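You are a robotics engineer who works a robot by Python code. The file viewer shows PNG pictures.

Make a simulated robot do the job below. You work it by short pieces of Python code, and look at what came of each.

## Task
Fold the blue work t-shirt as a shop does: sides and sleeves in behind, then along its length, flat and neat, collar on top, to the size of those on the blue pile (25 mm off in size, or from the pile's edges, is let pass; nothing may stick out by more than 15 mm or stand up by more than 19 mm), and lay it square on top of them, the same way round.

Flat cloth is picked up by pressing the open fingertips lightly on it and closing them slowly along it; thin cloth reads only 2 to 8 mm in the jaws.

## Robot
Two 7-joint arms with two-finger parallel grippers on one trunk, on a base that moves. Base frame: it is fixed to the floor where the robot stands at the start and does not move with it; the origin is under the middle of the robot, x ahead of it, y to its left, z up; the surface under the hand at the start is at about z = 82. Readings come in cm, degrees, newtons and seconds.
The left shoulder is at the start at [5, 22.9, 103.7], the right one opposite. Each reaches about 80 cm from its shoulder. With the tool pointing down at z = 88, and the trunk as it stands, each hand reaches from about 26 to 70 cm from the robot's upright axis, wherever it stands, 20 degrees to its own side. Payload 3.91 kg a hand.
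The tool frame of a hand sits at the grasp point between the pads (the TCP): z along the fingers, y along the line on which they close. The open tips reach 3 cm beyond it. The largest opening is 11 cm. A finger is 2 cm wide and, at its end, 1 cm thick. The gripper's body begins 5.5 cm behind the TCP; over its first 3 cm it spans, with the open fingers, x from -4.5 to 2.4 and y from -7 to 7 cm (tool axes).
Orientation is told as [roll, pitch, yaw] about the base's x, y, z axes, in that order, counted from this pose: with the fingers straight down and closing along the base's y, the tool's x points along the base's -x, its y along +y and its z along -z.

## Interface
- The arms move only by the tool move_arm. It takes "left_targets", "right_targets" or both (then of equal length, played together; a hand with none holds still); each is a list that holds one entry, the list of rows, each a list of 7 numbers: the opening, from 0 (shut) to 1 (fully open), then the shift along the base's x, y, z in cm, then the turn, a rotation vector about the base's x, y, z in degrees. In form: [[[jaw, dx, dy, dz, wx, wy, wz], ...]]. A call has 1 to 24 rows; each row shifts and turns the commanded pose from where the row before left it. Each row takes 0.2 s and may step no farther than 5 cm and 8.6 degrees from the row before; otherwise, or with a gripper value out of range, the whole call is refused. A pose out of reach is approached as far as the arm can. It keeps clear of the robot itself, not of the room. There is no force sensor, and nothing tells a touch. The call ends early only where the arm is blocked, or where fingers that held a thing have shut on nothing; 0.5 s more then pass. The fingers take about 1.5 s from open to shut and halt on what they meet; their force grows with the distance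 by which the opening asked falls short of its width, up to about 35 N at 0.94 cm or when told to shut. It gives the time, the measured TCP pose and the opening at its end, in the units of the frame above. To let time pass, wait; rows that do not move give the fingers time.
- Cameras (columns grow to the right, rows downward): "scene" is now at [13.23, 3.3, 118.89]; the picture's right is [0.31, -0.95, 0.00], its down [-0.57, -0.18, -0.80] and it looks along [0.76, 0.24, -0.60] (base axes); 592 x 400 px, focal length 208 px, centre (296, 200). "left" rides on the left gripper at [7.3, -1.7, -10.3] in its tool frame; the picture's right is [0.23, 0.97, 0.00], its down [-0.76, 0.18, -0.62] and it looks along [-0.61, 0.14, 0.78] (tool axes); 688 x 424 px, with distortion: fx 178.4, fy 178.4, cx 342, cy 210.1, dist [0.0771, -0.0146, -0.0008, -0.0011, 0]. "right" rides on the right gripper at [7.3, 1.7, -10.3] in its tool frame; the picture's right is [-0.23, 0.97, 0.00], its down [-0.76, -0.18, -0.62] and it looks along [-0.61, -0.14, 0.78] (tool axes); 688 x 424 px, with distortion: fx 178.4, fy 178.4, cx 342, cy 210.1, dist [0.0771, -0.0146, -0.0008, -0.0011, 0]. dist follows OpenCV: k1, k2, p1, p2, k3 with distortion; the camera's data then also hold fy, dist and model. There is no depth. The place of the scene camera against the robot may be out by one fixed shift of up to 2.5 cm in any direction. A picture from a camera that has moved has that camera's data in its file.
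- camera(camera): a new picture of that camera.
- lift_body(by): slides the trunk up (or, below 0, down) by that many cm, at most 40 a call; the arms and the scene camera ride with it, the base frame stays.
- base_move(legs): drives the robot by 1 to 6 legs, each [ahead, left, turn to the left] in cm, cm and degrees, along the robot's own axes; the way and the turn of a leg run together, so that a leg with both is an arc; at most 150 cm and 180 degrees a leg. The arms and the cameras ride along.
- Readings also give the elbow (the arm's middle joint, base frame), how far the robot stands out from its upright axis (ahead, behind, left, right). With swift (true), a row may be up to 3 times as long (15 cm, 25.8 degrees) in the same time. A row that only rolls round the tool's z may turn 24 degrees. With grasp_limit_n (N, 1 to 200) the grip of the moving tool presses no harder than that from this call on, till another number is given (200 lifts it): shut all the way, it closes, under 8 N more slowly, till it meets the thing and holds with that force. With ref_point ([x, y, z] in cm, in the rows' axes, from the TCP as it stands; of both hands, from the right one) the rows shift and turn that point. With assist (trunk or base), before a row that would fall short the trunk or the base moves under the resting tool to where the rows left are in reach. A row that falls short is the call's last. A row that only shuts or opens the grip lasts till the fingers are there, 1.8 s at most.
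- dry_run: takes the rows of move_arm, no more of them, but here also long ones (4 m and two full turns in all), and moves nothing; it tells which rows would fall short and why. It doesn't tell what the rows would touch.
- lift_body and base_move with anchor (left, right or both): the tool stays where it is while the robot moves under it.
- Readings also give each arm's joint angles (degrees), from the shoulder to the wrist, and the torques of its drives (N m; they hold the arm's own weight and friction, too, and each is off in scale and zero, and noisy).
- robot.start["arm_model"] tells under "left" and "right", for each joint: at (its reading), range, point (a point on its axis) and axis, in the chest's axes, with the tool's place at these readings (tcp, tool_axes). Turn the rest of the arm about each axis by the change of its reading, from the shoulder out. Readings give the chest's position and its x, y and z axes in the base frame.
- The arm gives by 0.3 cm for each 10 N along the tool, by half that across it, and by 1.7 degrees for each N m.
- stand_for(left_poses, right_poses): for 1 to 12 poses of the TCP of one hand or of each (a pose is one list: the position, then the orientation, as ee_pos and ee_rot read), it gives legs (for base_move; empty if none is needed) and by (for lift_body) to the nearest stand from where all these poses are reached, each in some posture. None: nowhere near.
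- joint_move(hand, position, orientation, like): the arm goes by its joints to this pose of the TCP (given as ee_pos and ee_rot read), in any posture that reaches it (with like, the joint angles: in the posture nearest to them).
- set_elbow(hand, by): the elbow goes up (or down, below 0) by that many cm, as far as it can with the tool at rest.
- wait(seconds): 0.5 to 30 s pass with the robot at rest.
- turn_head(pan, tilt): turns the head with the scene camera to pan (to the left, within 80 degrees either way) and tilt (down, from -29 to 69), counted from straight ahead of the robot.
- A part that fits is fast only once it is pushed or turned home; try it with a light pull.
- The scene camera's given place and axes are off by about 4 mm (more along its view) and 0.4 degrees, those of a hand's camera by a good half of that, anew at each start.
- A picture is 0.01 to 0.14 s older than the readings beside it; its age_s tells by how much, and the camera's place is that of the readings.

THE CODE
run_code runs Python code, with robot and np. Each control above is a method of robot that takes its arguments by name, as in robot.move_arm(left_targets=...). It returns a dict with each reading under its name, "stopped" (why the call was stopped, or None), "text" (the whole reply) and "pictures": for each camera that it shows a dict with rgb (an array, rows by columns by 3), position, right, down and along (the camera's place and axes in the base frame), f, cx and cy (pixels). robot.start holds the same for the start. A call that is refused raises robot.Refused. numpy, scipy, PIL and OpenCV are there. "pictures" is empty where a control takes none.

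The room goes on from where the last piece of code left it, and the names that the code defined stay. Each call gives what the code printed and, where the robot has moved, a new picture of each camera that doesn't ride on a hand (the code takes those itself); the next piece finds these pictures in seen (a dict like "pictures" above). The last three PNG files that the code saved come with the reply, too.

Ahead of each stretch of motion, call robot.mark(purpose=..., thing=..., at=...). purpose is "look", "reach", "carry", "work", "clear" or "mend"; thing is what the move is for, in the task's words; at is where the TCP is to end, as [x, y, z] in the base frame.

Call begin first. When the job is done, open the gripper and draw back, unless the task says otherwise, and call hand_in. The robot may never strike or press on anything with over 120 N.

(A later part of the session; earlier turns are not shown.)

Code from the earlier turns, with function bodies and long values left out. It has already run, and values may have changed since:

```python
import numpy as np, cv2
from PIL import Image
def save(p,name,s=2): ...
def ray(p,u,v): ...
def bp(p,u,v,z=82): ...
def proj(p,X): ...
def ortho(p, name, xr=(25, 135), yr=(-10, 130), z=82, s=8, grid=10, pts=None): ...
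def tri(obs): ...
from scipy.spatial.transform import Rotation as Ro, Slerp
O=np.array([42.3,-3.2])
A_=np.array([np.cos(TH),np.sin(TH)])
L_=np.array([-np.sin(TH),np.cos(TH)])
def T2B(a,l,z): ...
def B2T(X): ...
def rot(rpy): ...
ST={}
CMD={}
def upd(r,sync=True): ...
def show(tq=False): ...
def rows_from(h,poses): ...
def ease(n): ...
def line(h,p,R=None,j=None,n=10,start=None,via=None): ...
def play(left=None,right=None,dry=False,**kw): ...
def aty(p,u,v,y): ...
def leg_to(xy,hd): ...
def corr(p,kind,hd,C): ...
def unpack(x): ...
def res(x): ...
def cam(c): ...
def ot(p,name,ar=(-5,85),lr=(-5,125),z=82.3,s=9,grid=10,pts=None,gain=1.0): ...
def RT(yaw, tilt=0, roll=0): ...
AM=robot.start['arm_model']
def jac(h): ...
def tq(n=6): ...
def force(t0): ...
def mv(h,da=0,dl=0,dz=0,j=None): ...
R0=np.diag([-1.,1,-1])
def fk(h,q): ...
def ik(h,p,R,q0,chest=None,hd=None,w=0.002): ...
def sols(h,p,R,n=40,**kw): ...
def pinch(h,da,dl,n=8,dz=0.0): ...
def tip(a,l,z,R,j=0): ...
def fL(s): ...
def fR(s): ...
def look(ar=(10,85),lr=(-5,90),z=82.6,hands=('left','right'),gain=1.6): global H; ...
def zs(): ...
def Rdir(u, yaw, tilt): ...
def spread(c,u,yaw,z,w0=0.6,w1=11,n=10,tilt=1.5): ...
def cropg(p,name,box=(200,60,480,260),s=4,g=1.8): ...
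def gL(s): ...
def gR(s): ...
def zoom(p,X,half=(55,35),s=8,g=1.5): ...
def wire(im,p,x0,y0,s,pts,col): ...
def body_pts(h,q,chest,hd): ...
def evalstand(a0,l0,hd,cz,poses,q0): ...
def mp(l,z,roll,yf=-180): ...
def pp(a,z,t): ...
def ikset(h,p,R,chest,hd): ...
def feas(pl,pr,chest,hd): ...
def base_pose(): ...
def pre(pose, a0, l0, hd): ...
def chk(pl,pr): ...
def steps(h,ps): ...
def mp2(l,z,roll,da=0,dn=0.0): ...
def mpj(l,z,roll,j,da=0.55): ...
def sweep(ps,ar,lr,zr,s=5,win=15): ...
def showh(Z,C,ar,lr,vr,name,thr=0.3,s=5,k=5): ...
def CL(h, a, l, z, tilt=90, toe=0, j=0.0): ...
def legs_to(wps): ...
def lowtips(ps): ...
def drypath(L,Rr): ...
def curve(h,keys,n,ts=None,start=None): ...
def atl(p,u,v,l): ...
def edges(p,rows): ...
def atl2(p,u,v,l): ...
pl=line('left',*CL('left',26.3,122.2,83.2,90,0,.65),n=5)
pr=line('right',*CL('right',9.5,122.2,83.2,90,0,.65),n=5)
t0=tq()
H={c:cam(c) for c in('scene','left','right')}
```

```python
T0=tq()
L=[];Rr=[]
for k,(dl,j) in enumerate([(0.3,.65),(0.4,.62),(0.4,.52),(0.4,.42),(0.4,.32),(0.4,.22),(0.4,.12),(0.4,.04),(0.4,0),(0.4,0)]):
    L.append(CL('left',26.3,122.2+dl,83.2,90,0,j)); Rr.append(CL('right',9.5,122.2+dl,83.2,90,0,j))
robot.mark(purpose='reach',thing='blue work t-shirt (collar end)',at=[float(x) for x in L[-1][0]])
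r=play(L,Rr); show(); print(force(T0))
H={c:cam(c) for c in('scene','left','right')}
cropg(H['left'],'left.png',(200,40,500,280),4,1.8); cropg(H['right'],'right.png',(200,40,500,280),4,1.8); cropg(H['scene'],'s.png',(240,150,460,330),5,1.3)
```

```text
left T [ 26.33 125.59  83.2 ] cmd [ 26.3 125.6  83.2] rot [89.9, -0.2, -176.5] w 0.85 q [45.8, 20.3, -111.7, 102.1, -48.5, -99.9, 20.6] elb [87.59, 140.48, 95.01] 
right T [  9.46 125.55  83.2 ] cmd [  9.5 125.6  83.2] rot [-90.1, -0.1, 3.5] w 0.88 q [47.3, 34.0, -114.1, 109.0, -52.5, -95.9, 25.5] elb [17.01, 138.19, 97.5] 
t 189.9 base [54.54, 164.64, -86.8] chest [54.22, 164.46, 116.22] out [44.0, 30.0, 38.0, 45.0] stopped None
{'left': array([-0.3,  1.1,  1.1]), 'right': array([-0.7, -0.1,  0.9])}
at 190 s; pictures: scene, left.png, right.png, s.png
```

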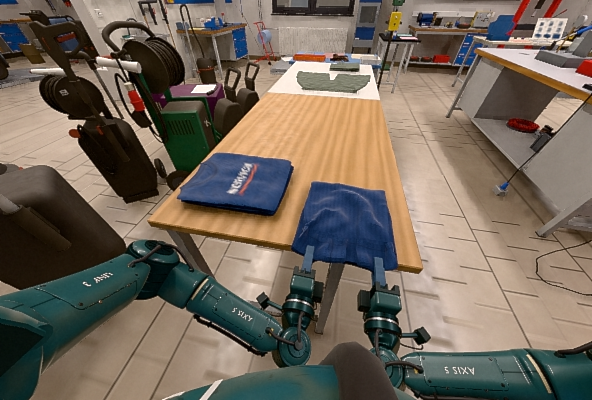

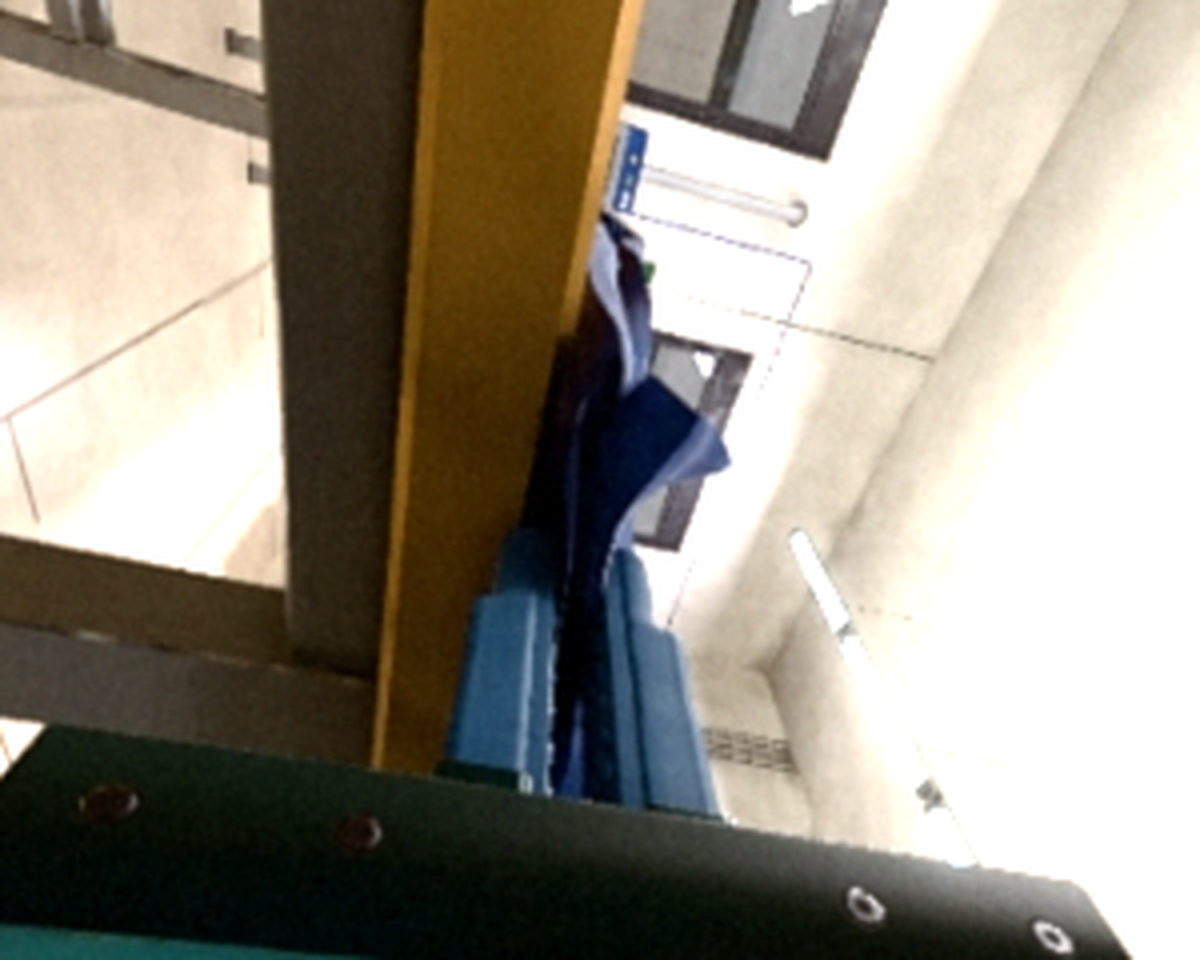

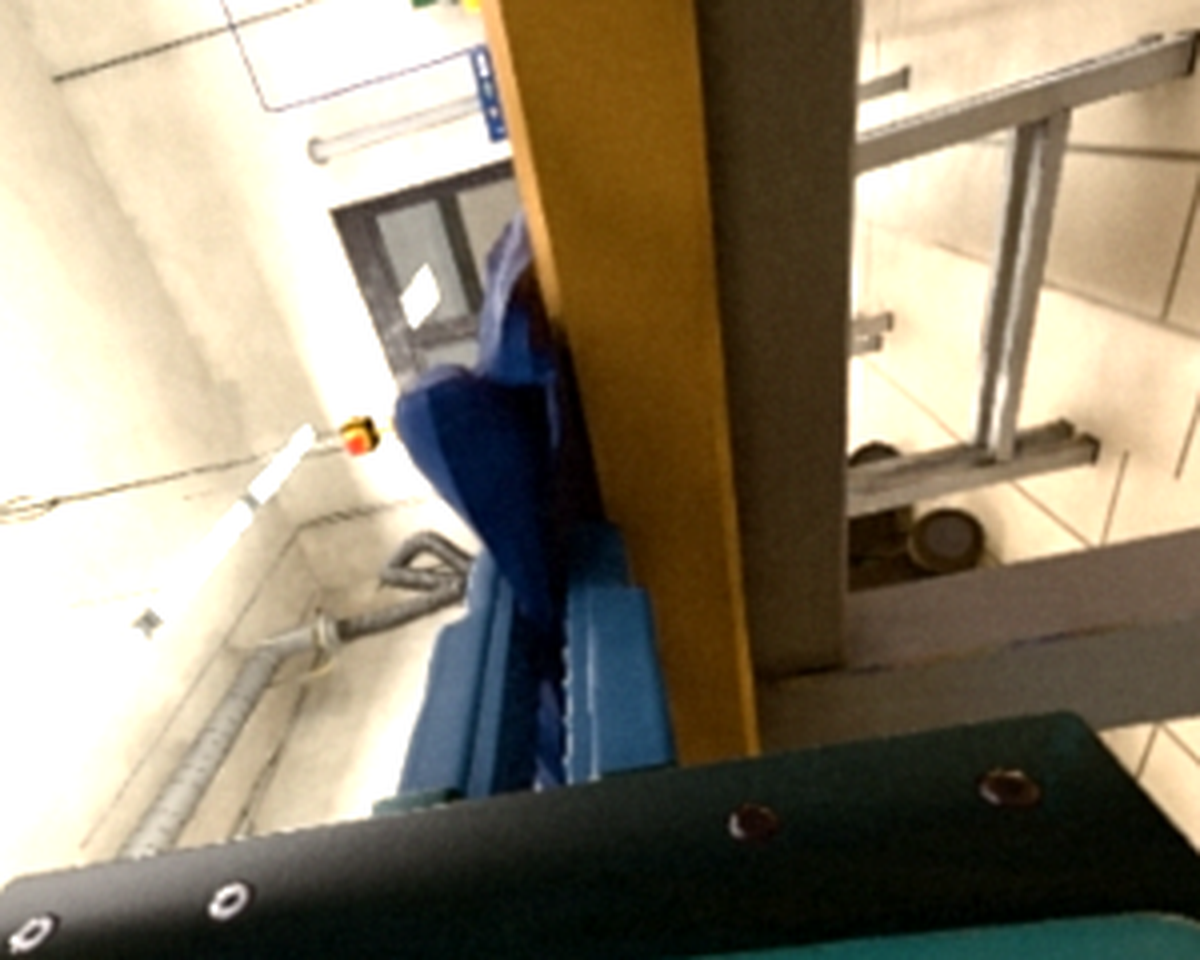

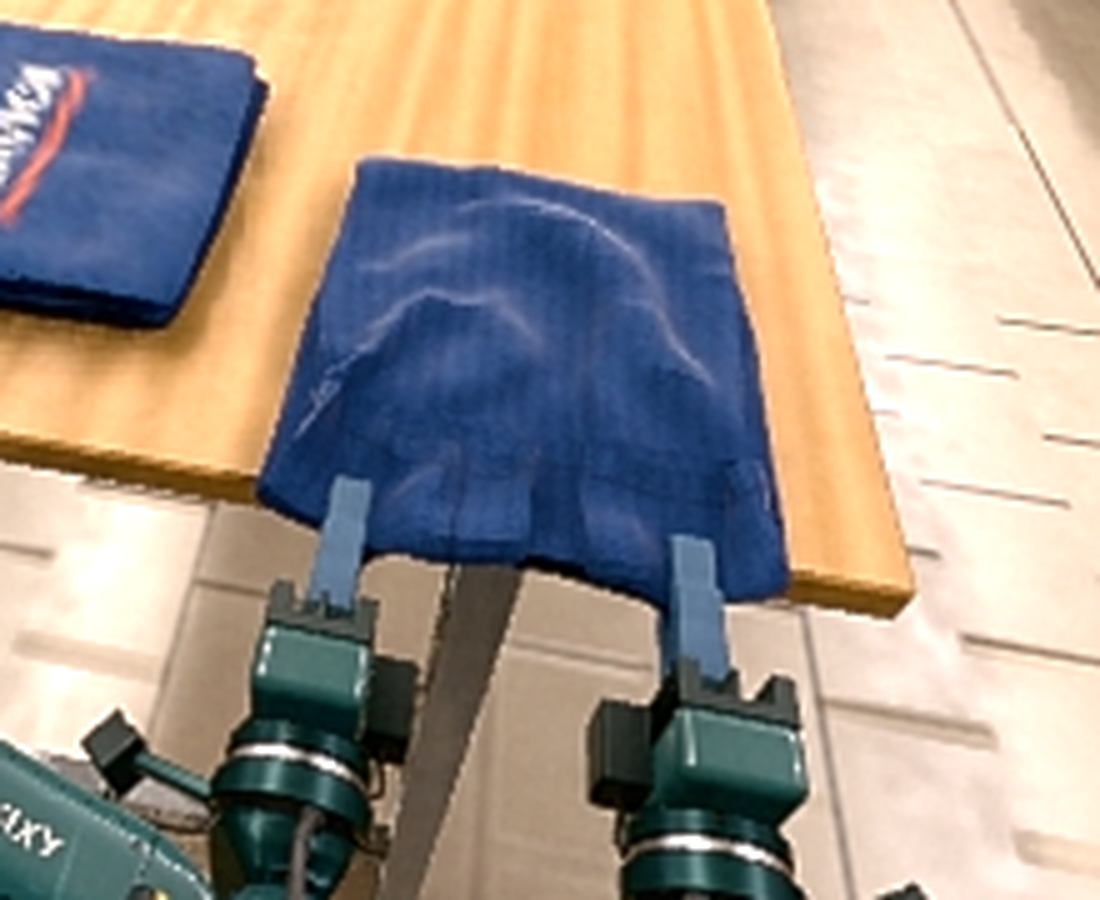

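```python
import time
show()
for h in('left','right'):
    q=np.array(ST[h+'_joint angles']); t,M,Ps=fk(h,q); print(h,np.round(t,1),[np.round(p,1) for p in Ps])
# check orientation convention after +90 turn
for h,s in(('left',-90),('right',90)):
    R1=rot([0,0,90])*CL(h,0,0,0,0)[1]; print(h,np.degrees((R1*RT(s,0).inv()).magnitude()))
t=time.time(); ik('left',*CL('left',26.3,112,110,30)[:2],np.array(ST['left_joint angles'])); print(time.time()-t)
```

```text
left T [ 26.33 125.59  83.2 ] cmd [ 26.3 125.6  83.2] rot [89.9, -0.2, -176.5] w 0.85 q [45.8, 20.3, -111.7, 102.1, -48.5, -99.9, 20.6] elb [87.59, 140.48, 95.01] 
right T [  9.46 125.55  83.2 ] cmd [  9.5 125.6  83.2] rot [-90.1, -0.1, 3.5] w 0.88 q [47.3, 34.0, -114.1, 109.0, -52.5, -95.9, 25.5] elb [17.01, 138.19, 97.5] 
t 189.9 base [54.54, 164.64, -86.8] chest [54.22, 164.46, 116.22] out [44.0, 30.0, 38.0, 45.0] stopped None
left [ 41.1   4.6 -33. ] [array([ 5. , 16.5,  0. ]), array([ 5. , 22.9,  0. ]), array([11.3, 26.1, -6.1]), array([ 25.8,  31.9, -21.3]), array([ 25.5,  23.3, -26. ]), array([ 22.1,   4.5, -33. ]), array([ 27.6,   4.5, -33. ])]
right [ 41.1 -12.3 -33. ] [array([  5. , -16.5,   0. ]), array([  5. , -22.9,   0. ]), array([ 10.7, -28.1,  -5.2]), array([ 24.1, -38.7, -18.7]), array([ 24.3, -30.7, -24.3]), array([ 22.1, -12.4, -33. ]), array([ 27.6, -12.3, -33. ])]
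left 1.2722218725854067e-14
right 0.0
0.06444048881530762
at 190 s; pictures: none, as the robot has not moved
```

```python
def liftkeys(h,a):
    return [CL(h,a,121.5,89,84),CL(h,a,118,97,66),CL(h,a,114.5,105,45),CL(h,a,112.5,112,22),CL(h,a,112,118,0)]
t=time.time(); print(drypath(liftkeys('left',26.3),liftkeys('right',9.5))); print(time.time()-t)
r=robot.dry_run(left_targets=[rows_from('left',liftkeys('left',26.3))],right_targets=[rows_from('right',liftkeys('right',9.5))]); print({k:v for k,v in r.items() if k not in('text','pictures')})
```

```text
every row is in reach
37.77003717422485
{'stopped': None, 'every row is in reach': ''}
at 191 s; pictures: scene
```

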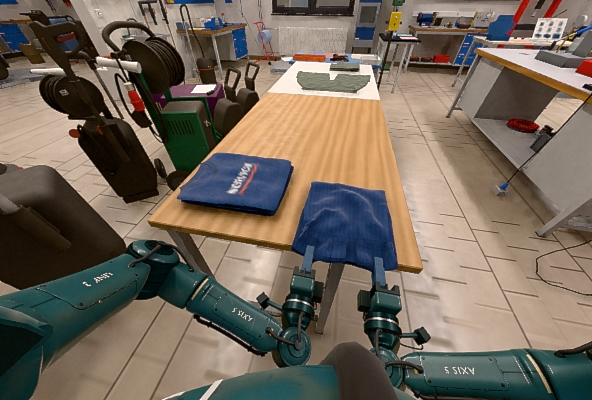

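```python
def fkb(h,Q):
    m=AM[h]; dq=np.radians(Q-np.array(m['at'])); N=len(Q); R=np.tile(np.eye(3),(N,1,1)); t=np.zeros((N,3)); Ps=[];Ax=[]
    for i in range(7):
        ax=np.array(m['axis'][i],float); ax/=np.linalg.norm(ax)
        p=R@np.array(m['point'][i],float)+t; a=R@ax; Ps.append(p); Ax.append(a)
        Qm=Ro.from_rotvec(a*dq[:,i:i+1]).as_matrix(); R=Qm@R; t=np.einsum('nij,nj->ni',Qm,t-p)+p
    return R@np.array(m['tcp'],float)+t, R@np.array(m['tool_axes']).T, np.stack(Ps,1), np.stack(Ax,1)
def ikb(h,pc,Rc,Q,it=25):
    rg=np.array(AM[h]['range']); Q=Q.copy(); W=28.6
    for k in range(it):
        t,M,Ps,Ax=fkb(h,Q)
        e=np.concatenate([pc-t,W*Ro.from_matrix(Rc@M.transpose(0,2,1)).as_rotvec()],1)
        J=np.concatenate([np.cross(Ax,t[:,None]-Ps),W*Ax],2).transpose(0,2,1)
        Jp=J.transpose(0,2,1)@np.linalg.inv(J@J.transpose(0,2,1)+1.0*np.eye(6))
        dq=np.einsum('nij,nj->ni',Jp,e)
        g=np.radians(np.maximum(0,20-(Q-rg[:,0]))-np.maximum(0,20-(rg[:,1]-Q)))*0.3*(k<it-6)
        dq+=g-np.einsum('nij,nj->ni',Jp@J,g)
        dq/=np.maximum(1,np.abs(dq).max(1,keepdims=True)/0.25)
        Q=np.clip(Q+np.degrees(dq),rg[:,0],rg[:,1])
    t,M,Ps,Ax=fkb(h,Q); e=np.linalg.norm(np.concatenate([pc-t,W*Ro.from_matrix(Rc@M.transpose(0,2,1)).as_rotvec()],1),axis=1)
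    pts=[Ps[:,1]+(Ps[:,3]-Ps[:,1])*s for s in np.linspace(.3,1,5)]+[Ps[:,3]+(Ps[:,5]-Ps[:,3])*s for s in np.linspace(0,1,7)]
    pts+=[t+M@np.array(v,float) for v in([0,0,-15],[0,0,-11],[-1,-4,-8],[-1,0,-8],[-1,4,-8],[7.5,0,-11],[0,0,0])]
    return Q,e,np.minimum(Q-rg[:,0],rg[:,1]-Q),np.stack(pts,1)
RAD=np.array([5.5]*5+[4.5]*7+[4.5,4.5,3.5,3.5,3.5,2.5,1.5])
def pair(a,lc,z,tilt,turn=90,j=0,half=8.4):  # centre of the two fingertips; turn 0: as gripped, 90: face toward -a; tilt: fingers toward the face side
    Z=rot([0,0,turn-90]); u=rot([0,0,turn]).apply([1,0,0]); o=[]
    for s,y in((1,-90),(-1,90)): o.append(tip(a+s*half*u[0],lc+s*half*u[1],z,Z*RT(y,-tilt),j))
    return o
def search(S,seq,Q0):
    ch=np.array([T2B(a,l,z) for a,l,hd,z in S]); Bi=Ro.from_euler('z',-(S[:,2:3]+3.4),degrees=True)
    Q={h:np.tile(Q0[h],(len(S),1)) for h in Q0}; out=[]
    for ps in seq:
        E=[];Mg=[];P=[]
        for h,(p,R,_) in zip(('left','right'),ps):
            Q[h],e,m,pts=ikb(h,Bi.apply(p-ch),(Bi*R).as_matrix()@R0,Q[h]); E.append(e); Mg.append(m); P.append(pts)
        d=(np.linalg.norm(P[0][:,:,None]-P[1][:,None],axis=3)-RAD[:,None]-RAD[None]).min((1,2))
        out.append(dict(e=np.maximum(*E),m=np.minimum(Mg[0].min(1),Mg[1].min(1)),d=d,Q={h:Q[h].copy() for h in Q},P=P))
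    return out
Qn={h:np.array(ST[h+'_joint angles'],float) for h in('left','right')}
t=time.time()
o=search(np.array([[22.0,166.6,-90.2,116.2]]),list(zip(liftkeys('left',26.3),liftkeys('right',9.5))),Qn)
for k in o: print(k['e'].round(2),k['m'].round(),k['d'].round(),k['Q']['left'].round(),k['Q']['right'].round())
Qh={h:o[-1]['Q'][h][0] for h in Qn}; print(time.time()-t)
S=np.array([[a,l,hd,z] for a in range(44,82,4) for l in (143,146,149,152) for hd in (-100,-90,-80,-70,-60,-50) for z in(112,120,128,136)],float)
seq=[pair(50,103,118,0,45),pair(42,101.5,117.5,10,70),pair(40.5,101.5,114,25),pair(47,101.5,107.5,33),pair(54,101.7,100.5,40),pair(61,101.9,93.5,47),pair(66.7,102,88.3,50),pair(72,102,90,45)]
t=time.time(); o=search(S,seq,Qh); print(time.time()-t)
E=np.max([k['e'] for k in o[2:]],0); Mn=np.min([k['m'] for k in o[2:]],0); D=np.min([k['d'] for k in o[2:]],0)
ok=np.where(E<0.15)[0]; print(len(ok))
for i in ok[np.argsort(-np.minimum(Mn[ok]/3,D[ok]))][:25]: print(S[i],Mn[i].round(),[int(k['d'][i]) for k in o[2:]],[int(k['m'][i]) for k in o[2:]])
```

```text
[0.] [17.] [8.] [[  48.   24. -102.  115.  -41.  -98.    8.]] [[  54.   39. -109.  123.  -41.  -94.   16.]]
[0.] [10.] [8.] [[  57.   25.  -81.  125.   -5. -100.   -9.]] [[ 69.  43. -92. 134.   1. -91.   2.]]
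[0.] [11.] [8.] [[  77.   22.  -68.  114.   39. -104.  -15.]] [[ 85.  39. -75. 121.  48. -92. -15.]]
[0.] [13.] [8.] [[  99.   17.  -73.   85.   76. -102.  -25.]] [[102.  31. -76.  92.  81. -98. -30.]]
[0.] [5.] [8.] [[ 115.    3.  -88.   44.  106. -110.  -46.]] [[ 118.   16.  -95.   55.  110. -108.  -49.]]
0.06971430778503418
1.9679839611053467
0
at 191 s; pictures: none, as the robot has not moved
```

```python
for n,k in enumerate(o):
    ok=(k['e']<0.15); ok2=ok&(k['d']>1)
    print(n,ok.sum(),ok2.sum(), [ (S[ok2][:,c].min(),S[ok2][:,c].max()) for c in range(4)] if ok2.any() else '')
Es=np.sum([k['e'] for k in o[2:7]],0)
for i in np.argsort(Es)[:20]: print(S[i],[round(float(k['e'][i]),1) for k in o[2:]],[int(k['d'][i]) for k in o[2:]],[int(k['m'][i]) for k in o[2:]])
```

```text
0 555 555 [(np.float64(44.0), np.float64(80.0)), (np.float64(143.0), np.float64(152.0)), (np.float64(-100.0), np.float64(-50.0)), (np.float64(112.0), np.float64(136.0))]
1 346 323 [(np.float64(44.0), np.float64(72.0)), (np.float64(143.0), np.float64(152.0)), (np.float64(-100.0), np.float64(-50.0)), (np.float64(112.0), np.float64(136.0))]
2 411 287 [(np.float64(44.0), np.float64(72.0)), (np.float64(143.0), np.float64(152.0)), (np.float64(-100.0), np.float64(-50.0)), (np.float64(112.0), np.float64(136.0))]
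3 541 473 [(np.float64(44.0), np.float64(80.0)), (np.float64(143.0), np.float64(152.0)), (np.float64(-100.0), np.float64(-50.0)), (np.float64(112.0), np.float64(136.0))]
4 564 545 [(np.float64(44.0), np.float64(80.0)), (np.float64(143.0), np.float64(152.0)), (np.float64(-100.0), np.float64(-50.0)), (np.float64(112.0), np.float64(136.0))]
5 425 423 [(np.float64(44.0), np.float64(80.0)), (np.float64(143.0), np.float64(152.0)), (np.float64(-100.0), np.float64(-50.0)), (np.float64(112.0), np.float64(136.0))]
6 264 264 [(np.float64(52.0), np.float64(80.0)), (np.float64(143.0), np.float64(152.0)), (np.float64(-100.0), np.float64(-50.0)), (np.float64(112.0), np.float64(136.0))]
7 235 235 [(np.float64(52.0), np.float64(80.0)), (np.float64(143.0), np.float64(152.0)), (np.float64(-90.0), np.float64(-50.0)), (np.float64(112.0), np.float64(136.0))]
[ 64. 143. -80. 112.] [0.0, 0.0, 0.0, 0.0, 0.0, 6.7] [1, 4, 5, 6, 4, 5] [1, 12, 13, 9, 2, 0]
[ 60. 143. -70. 120.] [0.0, 0.0, 0.0, 0.0, 0.0, 7.4] [4, 6, 7, 7, 5, 5] [0, 14, 15, 11, 5, 0]
[ 60. 143. -70. 112.] [0.0, 0.0, 0.0, 0.0, 0.0, 0.3] [2, 5, 6, 6, 6, 3] [0, 9, 11, 9, 2, 0]
[ 48. 143. -50. 120.] [0.0, 0.0, 0.0, 0.0, 0.3, 2.7] [5, 7, 7, 7, 3, 5] [2, 10, 12, 9, 0, 1]
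[ 52. 143. -60. 120.] [0.0, 0.0, 0.0, 0.0, 0.9, 4.6] [5, 7, 7, 7, 4, 5] [5, 12, 13, 9, 1, 0]
[ 64. 143. -80. 120.] [0.0, 0.0, 0.0, 0.0, 1.2, 12.7] [3, 5, 6, 6, 4, 7] [2, 16, 16, 11, 0, 0]
[ 52. 143. -60. 112.] [0.0, 0.0, 0.0, 0.0, 1.3, 3.2] [4, 6, 7, 7, 4, 4] [1, 7, 9, 5, 0, 0]
[ 48. 143. -50. 112.] [0.8, 0.0, 0.0, 0.0, 0.8, 2.5] [6, 7, 7, 7, 5, 4] [0, 4, 7, 4, 0, 0]
[ 56. 143. -60. 120.] [1.9, 0.0, 0.0, 0.0, 0.0, 0.0] [5, 7, 7, 7, 6, 4] [0, 11, 14, 11, 5, 2]
[ 56. 143. -60. 112.] [2.1, 0.0, 0.0, 0.0, 0.0, 0.0] [3, 6, 7, 7, 6, 5] [0, 6, 9, 8, 3, 0]
[ 56. 143. -70. 112.] [0.0, 0.0, 0.0, 0.0, 2.1, 9.7] [3, 5, 6, 6, 3, 7] [6, 10, 11, 5, 0, 0]
[ 60. 146. -70. 120.] [1.9, 0.0, 0.0, 0.0, 0.3, 6.5] [3, 6, 6, 6, 2, 4] [0, 13, 14, 10, 0, 0]
[ 52. 146. -60. 120.] [0.0, 0.0, 0.0, 0.0, 2.2, 4.6] [5, 6, 7, 6, 2, 4] [2, 12, 12, 7, 1, 4]
[ 60. 143. -70. 128.] [0.3, 0.0, 0.0, 0.0, 2.0, 7.7] [5, 7, 7, 7, 5, 6] [0, 15, 18, 14, 3, 0]
[ 52. 146. -60. 112.] [0.0, 0.0, 0.0, 0.0, 2.3, 3.9] [3, 6, 6, 6, 2, 2] [1, 6, 8, 3, 0, 0]
[ 64. 146. -80. 112.] [0.5, 0.0, 0.0, 0.0, 1.8, 13.4] [0, 3, 4, 4, 2, 6] [0, 11, 12, 7, 0, 0]
[ 48. 143. -50. 128.] [0.0, 0.0, 0.0, 0.0, 2.8, 4.7] [6, 7, 7, 7, 5, 5] [1, 15, 16, 12, 7, 0]
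[ 56. 143. -70. 120.] [0.0, 0.0, 0.0, 0.0, 2.9, 11.5] [5, 6, 7, 6, 4, 8] [7, 15, 14, 8, 0, 0]
[ 72. 143. -90. 120.] [3.1, 0.0, 0.0, 0.0, 0.0, 5.6] [0, 3, 5, 5, 4, 5] [0, 14, 18, 13, 1, 0]
[ 48. 146. -50. 120.] [1.5, 0.0, 0.0, 0.0, 1.7, 4.0] [6, 7, 7, 7, 4, 3] [0, 9, 11, 7, 1, 0]
at 191 s; pictures: none, as the robot has not moved
```

```python
S=np.array([[a,l,hd,z] for a in range(40,84,2) for l in (143,145,147) for hd in (-90,-80,-70,-60,-50,-40) for z in(112,118,124,130)],float)
res={}
for t0 in(15,30,45):
    seq=[pair(50,103,118,0,45),pair(44,101.5,117.5,t0*.6,70),pair(40+t0/30,101.5,116,t0),pair(40+t0/30,101.5,113.5,t0)]
    o=search(S,seq,Qh); res['s%d'%t0]=o[-1]; res['h%d'%t0]=o[-2]
for t1 in(35,45,55,65):
    seq=[pair(50,103,118,0,45),pair(50,101.5,110,15,70),pair(54,101.7,100.5,30),pair(61,101.9,93.5,t1-5),pair(66.7,102,88.3,t1)]
    o=search(S,seq,Qh); res['e%d'%t1]=o[-1]
def sc(k): return np.where(k['e']<0.15,np.minimum(k['m'],k['d']*2.5),-k['e'])
for t0 in(15,30,45):
    for t1 in(35,45,55,65):
        s=np.minimum(np.minimum(sc(res['s%d'%t0]),sc(res['h%d'%t0])),sc(res['e%d'%t1]))
        print(t0,t1,[(S[i].astype(int).tolist(),round(float(s[i]),1)) for i in np.argsort(-s)[:4]])
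for key in res:
    s=np.where(S[:,1]>=145,sc(res[key]),-9); print(key,[(S[i].astype(int).tolist(),round(float(s[i]),1)) for i in np.argsort(-s)[:4]])
```

```text
15 35 [([48, 143, -60, 118], 6.0), ([42, 143, -50, 118], 5.5), ([48, 143, -60, 112], 5.2), ([54, 143, -70, 118], 4.9)]
15 45 [([56, 143, -70, 118], 0.8), ([56, 143, -70, 112], 0.0), ([46, 143, -50, 118], 0.0), ([50, 143, -60, 112], -0.3)]
15 55 [([52, 143, -60, 118], -2.2), ([52, 143, -60, 124], -3.1), ([48, 143, -50, 118], -3.2), ([42, 143, -40, 118], -3.2)]
15 65 [([54, 143, -60, 124], -5.0), ([54, 143, -60, 118], -5.1), ([52, 145, -60, 118], -5.9), ([52, 143, -60, 124], -5.9)]
30 35 [([50, 143, -60, 124], 9.3), ([56, 143, -70, 124], 9.1), ([52, 143, -60, 124], 8.0), ([56, 143, -70, 118], 8.0)]
30 45 [([58, 143, -70, 118], 7.2), ([54, 143, -60, 124], 5.0), ([58, 145, -70, 118], 4.6), ([64, 143, -80, 118], 4.6)]
30 55 [([66, 143, -80, 118], 1.5), ([62, 143, -70, 118], 0.8), ([62, 143, -70, 124], 0.4), ([62, 143, -70, 112], 0.1)]
30 65 [([58, 143, -60, 124], -2.5), ([68, 143, -80, 112], -2.6), ([68, 143, -80, 118], -2.7), ([62, 147, -70, 118], -3.2)]
45 35 [([66, 143, -80, 130], 11.2), ([72, 143, -90, 130], 9.5), ([66, 145, -80, 130], 9.3), ([58, 143, -70, 130], 9.2)]
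45 45 [([68, 145, -80, 124], 8.3), ([68, 143, -80, 124], 8.3), ([62, 143, -70, 130], 7.8), ([66, 143, -80, 124], 6.4)]
45 55 [([70, 143, -80, 124], 4.8), ([70, 143, -80, 118], 4.4), ([64, 145, -70, 124], 4.2), ([76, 143, -90, 124], 4.2)]
45 65 [([72, 143, -80, 124], 0.6), ([78, 143, -90, 124], 0.1), ([78, 143, -90, 118], -0.2), ([76, 143, -90, 118], -0.4)]
s15 [([40, 145, -60, 124], 17.4), ([40, 145, -70, 130], 17.2), ([40, 145, -60, 130], 17.1), ([42, 145, -70, 130], 17.1)]
h15 [([40, 145, -60, 130], 17.2), ([40, 145, -70, 130], 17.1), ([42, 145, -70, 130], 17.0), ([44, 145, -70, 130], 16.8)]
s30 [([40, 145, -60, 130], 17.3), ([42, 145, -60, 130], 17.1), ([40, 147, -60, 130], 16.7), ([44, 145, -60, 130], 16.7)]
h30 [([48, 145, -70, 130], 16.2), ([50, 145, -70, 130], 16.2), ([46, 145, -70, 130], 16.1), ([52, 145, -70, 130], 16.0)]
s45 [([58, 145, -80, 130], 12.9), ([60, 145, -80, 130], 12.9), ([56, 145, -80, 130], 12.8), ([62, 145, -80, 130], 12.8)]
h45 [([60, 145, -80, 130], 11.8), ([58, 145, -80, 130], 11.8), ([62, 145, -80, 130], 11.7), ([56, 145, -80, 130], 11.7)]
e35 [([62, 145, -50, 118], 19.5), ([62, 145, -50, 124], 19.5), ([60, 145, -50, 118], 19.5), ([60, 145, -50, 124], 19.5)]
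e45 [([72, 145, -60, 130], 18.9), ([74, 145, -60, 130], 18.8), ([70, 145, -60, 130], 18.7), ([62, 145, -50, 130], 18.7)]
e55 [([82, 147, -70, 130], 16.6), ([82, 145, -70, 130], 16.2), ([80, 147, -70, 130], 16.2), ([76, 145, -60, 130], 15.8)]
e65 [([80, 145, -60, 130], 10.6), ([82, 147, -70, 130], 10.5), ([78, 147, -60, 130], 10.3), ([78, 145, -60, 130], 10.0)]
at 191 s; pictures: none, as the robot has not moved
```

```python
S=np.array([[a,l,hd,z] for a in range(56,78,1) for l in (144,145) for hd in (-85,-80,-75,-70,-65) for z in(120,123,126,129)],float)
seq=[pair(56,103,118,0,45),pair(50,101.5,117.5,20,80),pair(41.6,101.5,117,46),pair(41.6,101.5,114,46),pair(48,101.6,107,46),pair(54,101.7,100.5,47),pair(61,101.9,93.5,49),pair(66.7,102,88.3,50),pair(70,102,89,43),pair(73,102,90,35)]
o=search(S,seq,Qh); s=np.min([sc(k) for k in o[1:]],0)
for i in np.argsort(-s)[:12]: print(S[i],s[i].round(1),[int(k['d'][i]) for k in o],[int(k['m'][i]) for k in o])
i=np.argmax(s)
for k in o: print(k['Q']['left'][i].round(),k['Q']['right'][i].round(), k['P'][0][i][4].round(),k['P'][1][i][4].round())
p=cam('scene'); print([B2T(bp(p,u,v,0)).round() for u,v in((125,255),(60,270),(125,200),(160,190))])
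```

```text
[ 69. 144. -80. 123.] 6.9 [7, 5, 2, 3, 5, 6, 6, 5, 5, 5] [13, 9, 6, 7, 12, 14, 13, 8, 7, 9]
[ 66. 144. -75. 126.] 6.4 [7, 6, 4, 5, 6, 6, 6, 5, 5, 5] [15, 9, 6, 7, 12, 14, 13, 7, 6, 8]
[ 69. 145. -80. 123.] 6.3 [7, 4, 2, 3, 5, 6, 6, 5, 5, 5] [13, 9, 7, 7, 12, 13, 13, 7, 6, 7]
[ 72. 144. -85. 123.] 5.7 [7, 4, 2, 3, 5, 6, 6, 5, 5, 5] [14, 9, 7, 7, 13, 14, 13, 6, 6, 7]
[ 67. 144. -75. 126.] 5.7 [7, 6, 4, 5, 6, 6, 6, 5, 6, 6] [14, 8, 5, 5, 12, 14, 13, 10, 9, 11]
[ 69. 144. -80. 126.] 5.7 [7, 5, 3, 4, 6, 6, 6, 5, 5, 5] [15, 9, 7, 7, 13, 14, 14, 6, 5, 7]
[ 64. 144. -70. 129.] 5.7 [7, 6, 5, 6, 7, 7, 7, 5, 5, 6] [14, 8, 5, 5, 12, 14, 14, 7, 7, 10]
[ 67. 144. -75. 129.] 5.6 [7, 6, 5, 5, 6, 7, 6, 5, 5, 5] [14, 8, 5, 5, 13, 15, 14, 6, 6, 9]
[ 70. 144. -80. 123.] 5.5 [7, 4, 2, 3, 5, 6, 6, 5, 6, 6] [13, 7, 5, 5, 12, 14, 13, 10, 9, 11]
[ 68. 144. -80. 120.] 5.4 [7, 4, 2, 3, 5, 6, 6, 5, 5, 5] [11, 10, 5, 7, 11, 13, 12, 8, 6, 7]
[ 67. 145. -75. 126.] 5.4 [7, 5, 3, 4, 6, 6, 6, 5, 5, 5] [13, 7, 5, 5, 12, 14, 13, 8, 8, 10]
[ 70. 144. -80. 126.] 5.4 [7, 5, 3, 4, 6, 6, 6, 5, 5, 5] [13, 7, 5, 5, 13, 14, 14, 8, 8, 10]
[119.  -7. -88.  82. 118. -93.  35.] [ 123.   54. -102.  101.  112. -101.  -78.] [32. 17. 15.] [ 22. -47.  10.]
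[116. -13. -88.  76. 123. -73.  69.] [ 131.   37. -123.   88.  112. -104. -120.] [32. 14. 13.] [ 25. -40.  16.]
[109. -15. -90.  81. 114. -42.  84.] [ 134.   32. -137.   95.   98. -108. -128.] [33. 13. 10.] [ 25. -38.  18.]
[107. -16. -93.  82. 111. -39.  85.] [ 130.   33. -136.   96.   96. -107. -125.] [33. 13.  8.] [ 26. -39.  16.]
[ 102.   -5. -102.   96.  103.  -30.   88.] [ 119.   23. -133.   93.   98. -103. -115.] [35. 18.  6.] [ 31. -34.  13.]
[  97.    4. -111.  105.   95.  -22.   87.] [ 108.   12. -132.   83.   99. -101. -110.] [36. 23.  3.] [ 35. -28.   8.]
[  91.   15. -120.  108.   94.  -13.   74.] [  95.   -2. -131.   65.   98. -102. -109.] [35. 29. -1.] [ 36. -20.   1.]
[  79.   26. -117.  107.  103.  -16.   50.] [  80.  -14. -129.   39.   91. -105. -116.] [33. 35. -6.] [ 34. -14.  -6.]
[  88.   27. -123.  111.  100.  -18.   58.] [  82.  -15. -125.   39.   93. -102. -116.] [33. 35. -2.] [ 34. -13.  -5.]
[  96.   27. -127.  114.   97.  -23.   65.] [  84.  -14. -120.   42.   93.  -99. -115.] [33. 35.  2.] [ 34. -14.  -4.]
[array([156., 101.,   0.]), array([189., 120.,   0.]), array([199.,  54.,   0.]), array([178.,  35.,   0.])]
at 191 s; pictures: none, as the robot has not moved
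```

```python
STAND=(66.5,144,-75); DZ=10
def pre2(ps,dz=DZ): 
    return [ (lambda q:(q[0]-[0,0,dz],q[1],q[2]))(pre(p,*STAND)) for p in ps]
def tipT(p): return B2T(p[0]+p[1].apply([0,0,-3.]))
def lk(h,a): return [CL(h,a,121.7,87.5,85),CL(h,a,119,93.5,68),CL(h,a,116,99.5,46),CL(h,a,114,104.5,22),CL(h,a,113.5,108.5,0)]
fin=pre2(pair(42.5,101.5,117.5,42)); cf=(tipT(fin[0])+tipT(fin[1]))/2; hd0=ST['robot x, y, heading'][2]-3.4; tf=90+hd0-STAND[2]; print(cf,tf)
c0=np.array([17.9,113.5,108.5])
def turnpose(s,dz=0):
    c=c0+(cf-c0)*np.array([s**1.6,s**0.8,s]); return pair(c[0],c[1],c[2]+dz,42*s**2,tf*(1-(1-s)**1.3))
seq=list(zip(lk('left',26.3),lk('right',9.5)))+[turnpose(s) for s in(.25,.5,.75,1)]+[pre2(pair(*k)) for k in[(41.6,101.5,114,46),(48,101.6,107,46),(54,101.7,100.5,47),(61,101.9,93.5,49),(66.7,102,88.3,50),(70,102,89,43),(73,102,90,35)]]
x=B2T(base_pose()[0]); o=search(np.array([[x[0],x[1],hd0,116.2]]),seq,Qn)
for k in o: print(k['e'].round(2),k['m'].round(),k['d'].round(),k['Q']['left'].round(),k['Q']['right'].round())
t=time.time(); print(drypath([s[0] for s in seq],[s[1] for s in seq])); print(time.time()-t)
```

```text
[-12.13099872 132.09800198 107.5       ] 74.8
[0.] [18.] [8.] [[  47.   23. -103.  112.  -43.  -97.   10.]] [[  53.   38. -111.  120.  -43.  -94.   18.]]
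[0.] [12.] [8.] [[ 54.  25. -87. 123. -13. -98.  -5.]] [[ 65.  43. -98. 132.  -9. -90.   6.]]
[0.] [13.] [8.] [[  69.   22.  -71.  117.   29. -102.  -13.]] [[ 79.  41. -81. 125.  39. -89. -10.]]
[0.] [14.] [8.] [[  88.   19.  -71.   94.   67. -101.  -21.]] [[ 91.  34. -75. 101.  73. -96. -26.]]
[0.] [12.] [8.] [[ 103.   11.  -84.   65.   98. -103.  -35.]] [[ 105.   24.  -88.   73.  101. -102.  -40.]]
[0.] [16.] [8.] [[108.  14. -88.  85. 110. -97.   6.]] [[111.  30. -96.  80. 108. -99. -63.]]
[0.] [14.] [8.] [[108.   6. -87.  88. 116. -89.  39.]] [[ 118.   32. -109.   82.  114. -101.  -88.]]
[0.] [14.] [6.] [[107.  -4. -86.  86. 117. -73.  64.]] [[ 129.   31. -128.   88.  116. -101. -111.]]
[0.] [6.] [4.] [[104. -17. -88.  82. 109. -48.  82.]] [[ 133.   37. -136.  100.  100. -107. -122.]]
[0.] [7.] [5.] [[ 99. -16. -92.  84. 105. -41.  82.]] [[ 127.   37. -136.  101.   95. -107. -118.]]
[0.] [12.] [7.] [[  93.   -5. -100.   96.   98.  -34.   82.]] [[ 115.   27. -133.   95.   97. -103. -109.]]
[0.] [14.] [7.] [[  87.    5. -107.  102.   93.  -28.   77.]] [[ 103.   15. -131.   84.   97. -101. -105.]]
[0.] [14.] [7.] [[  77.   17. -111.  103.   97.  -24.   57.]] [[  90.    1. -131.   63.   96. -101. -106.]]
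[0.] [9.] [6.] [[  68.   26. -108.   99.  106.  -26.   35.]] [[  74.  -14. -128.   32.   89. -104. -116.]]
[0.] [8.] [6.] [[  76.   28. -113.  104.  101.  -28.   44.]] [[  77.  -15. -125.   32.   90. -101. -116.]]
[0.] [10.] [6.] [[  84.   28. -117.  107.   97.  -32.   53.]] [[  79.  -13. -119.   37.   91.  -98. -114.]]
every row is in reach
0.23949551582336426
at 191 s; pictures: scene
```

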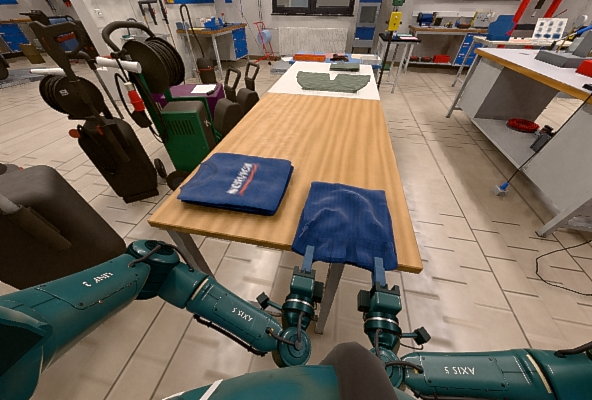

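```python
L=curve('left',lk('left',26.3),19); Rr=curve('right',lk('right',9.5),19)
print(steps('left',L),steps('right',Rr),[tipT(p).round(1).tolist() for p in L[:4]])
assert 'every row' in drypath(L,Rr)
robot.mark(purpose='carry',thing='blue work t-shirt',at=[float(x) for x in L[-1][0]+[0,0,10]])
r=play(L,Rr); show()
if not r['stopped']:
    r=robot.lift_body(by=10); upd(r); show()
H={c:cam(c) for c in('scene','left','right')}
for h in('left','right'): cropg(H[h],h+'.png',(0,0,688,424),2,1.5)
cropg(H['scene'],'s.png',(150,0,550,300),3,1.3)
```

```text
(np.float64(2.64), np.float64(7.66)) (np.float64(2.64), np.float64(7.66)) [[26.3, 122.6, 83.7], [26.3, 122.5, 84.5], [26.3, 122.3, 85.4], [26.3, 122.0, 86.6]]
left T [ 26.34 113.47 111.44] cmd [ 26.3 113.5 111.5] rot [0.1, 0.0, -176.6] w 0.79 q [98.4, 11.4, -75.8, 65.9, 91.1, -107.7, -34.2] elb [83.3, 130.69, 121.31] 
right T [  9.53 113.45 111.47] cmd [  9.5 113.5 111.5] rot [-0.1, 0.0, 3.5] w 0.85 q [100.6, 23.5, -80.3, 73.2, 95.5, -106.0, -38.9] elb [22.81, 129.02, 121.99] 
t 195.4 base [54.54, 164.64, -86.8] chest [54.22, 164.45, 116.27] out [59.0, 30.0, 34.0, 40.0] stopped None
left T [ 26.28 113.41 121.36] cmd [ 26.28 113.41 121.36] rot [-0.2, -0.1, -176.6] w 0.79 q [98.2, 11.2, -75.7, 65.5, 91.1, -107.7, -34.4] elb [83.2, 130.61, 131.21] 
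right T [  9.45 113.43 121.39] cmd [  9.45 113.43 121.39] rot [0.1, 0.1, 3.5] w 0.85 q [100.3, 23.5, -80.1, 73.2, 95.3, -106.2, -39.0] elb [22.7, 128.89, 131.9] 
t 197.1 base [54.54, 164.64, -86.8] chest [54.22, 164.4, 126.33] out [59.0, 30.0, 34.0, 40.0] stopped None
at 197 s; pictures: scene, left.png, right.png, s.png
```

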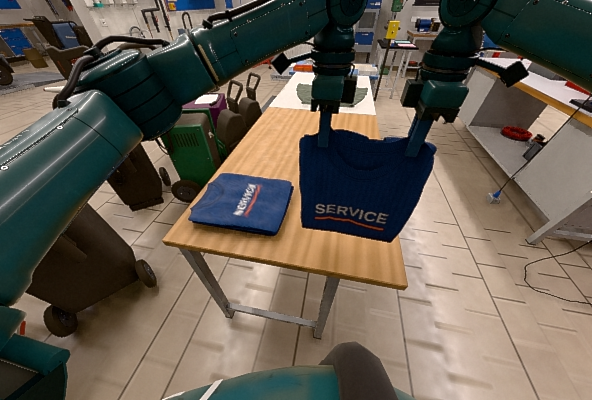

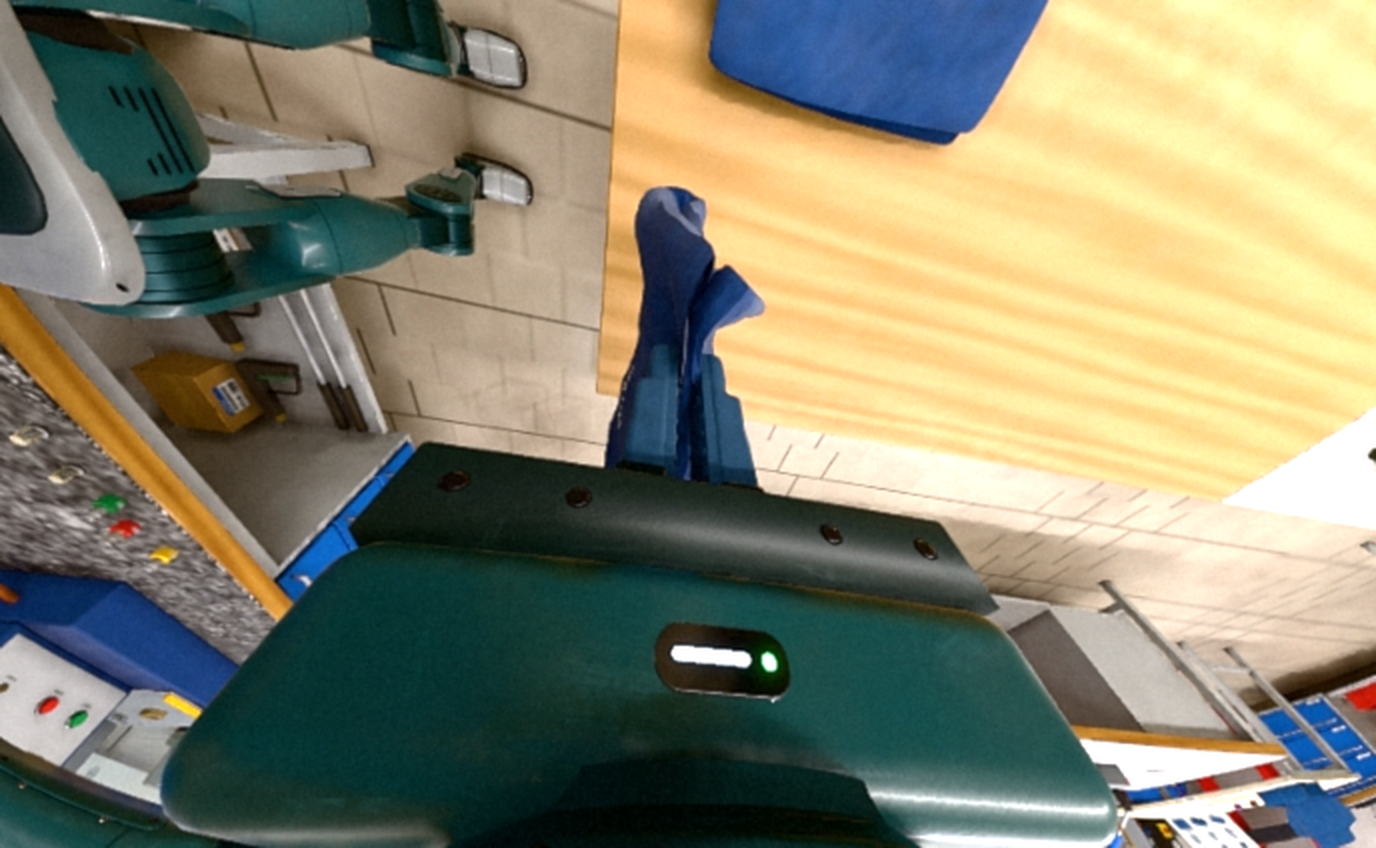

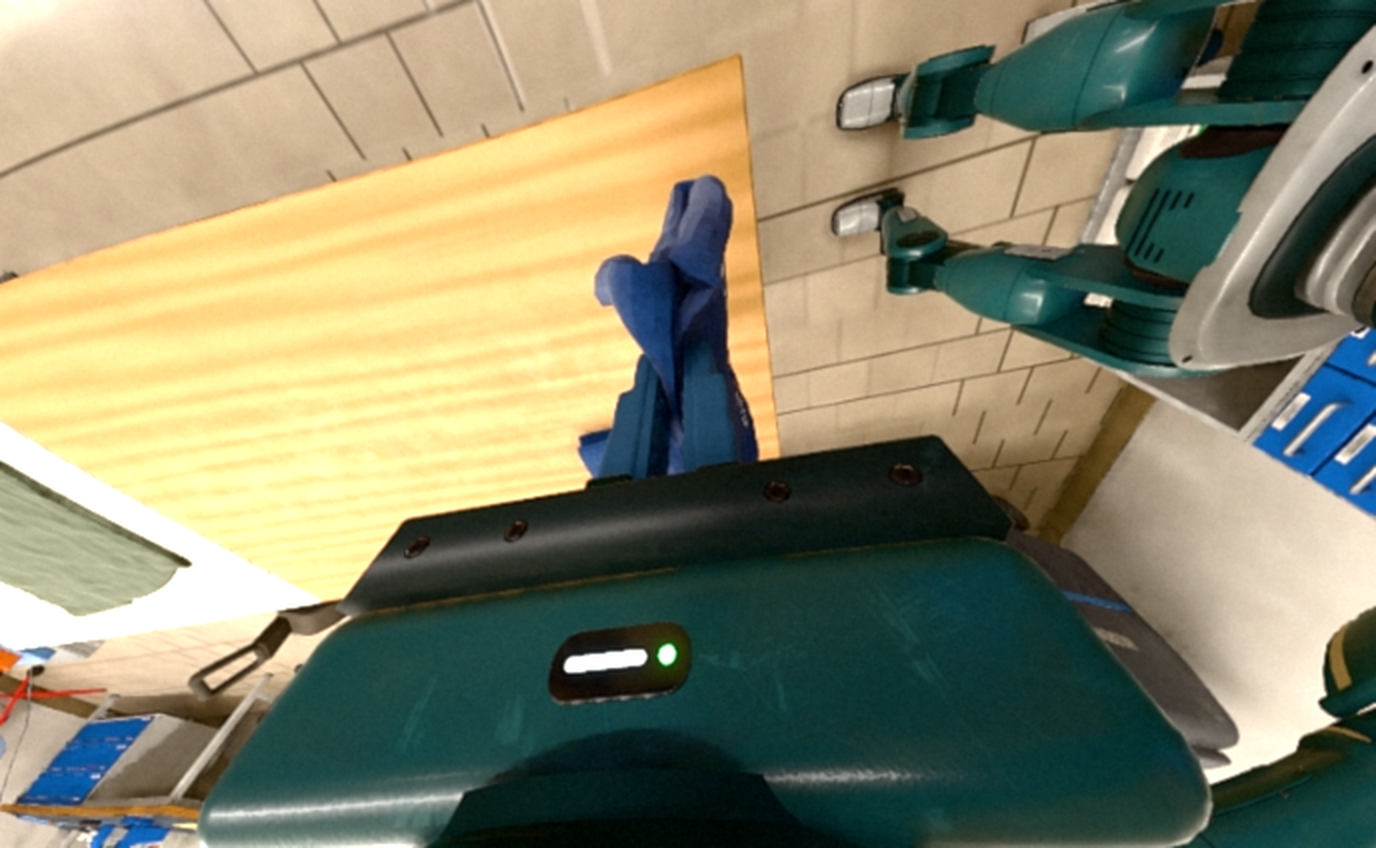

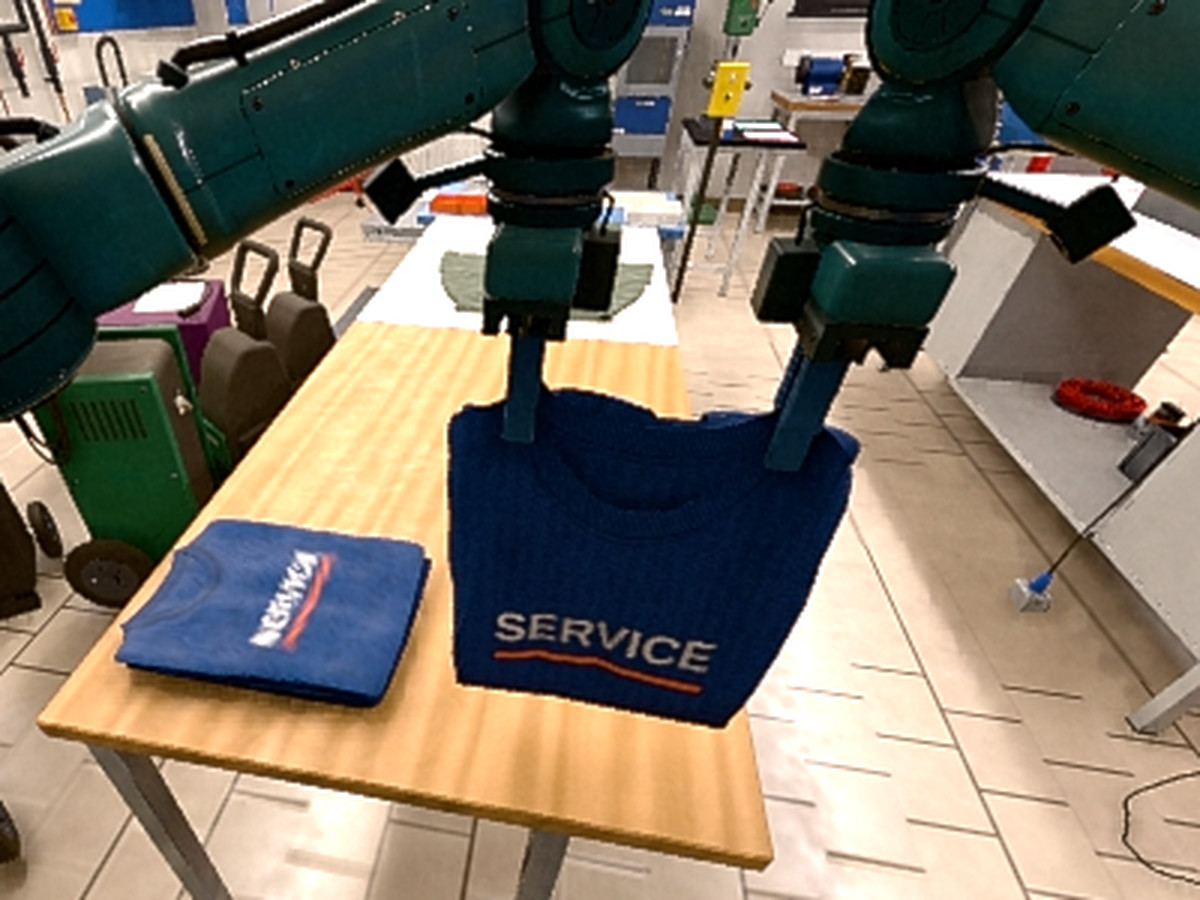

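```python
def vmap(p,name,l0,ar=(-2,38),zr=(85,126),s=20,g=2.2):
    Aa,Zz=np.meshgrid(np.arange(ar[1],ar[0],-1/s),np.arange(zr[1],zr[0],-1/s))
    XY=O+Aa[...,None]*A_+l0*L_
    u,v=proj(p,np.concatenate([XY,Zz[...,None]],-1))
    im=cv2.remap(p['rgb'].astype(np.uint8),(u-.5).astype(np.float32),(v-.5).astype(np.float32),cv2.INTER_CUBIC); im=np.clip(im*float(g),0,255).astype(np.uint8); ov=im.copy()
    for z in range(int(zr[0]),int(zr[1]),5):
        r=int((zr[1]-z)*s); cv2.line(ov,(0,r),(im.shape[1],r),(255,255,255),1); cv2.putText(ov,str(z),(2,r-2),0,.5,(255,0,0),1); cv2.putText(im,str(z),(2,r-2),0,.5,(255,0,0),1)
    for a in range(0,int(ar[1]),5):
        c=int((ar[1]-a)*s); cv2.line(ov,(c,0),(c,im.shape[0]),(255,255,255),1); cv2.putText(ov,str(a),(c+2,12),0,.5,(255,0,0),1); cv2.putText(im,str(a),(c+2,12),0,.5,(255,0,0),1)
    Image.fromarray(cv2.addWeighted(im,.75,ov,.25,0)).save(name)
V11=dict(H)
vmap(H['scene'],'v.png',115.2)
for h in('left','right'): print(h,[np.round(x,1) for x in proj(H['scene'],T2B(*(tipT(CMD[h])+[0,1.4,0])))])
cropg(H['left'],'left.png',(270,70,420,250),6,2.0); cropg(H['right'],'right.png',(270,70,420,250),6,2.0)
```

```text
left [np.float64(320.9), np.float64(143.8)]
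right [np.float64(407.2), np.float64(152.9)]
at 197 s; pictures: v.png, left.png, right.png
```

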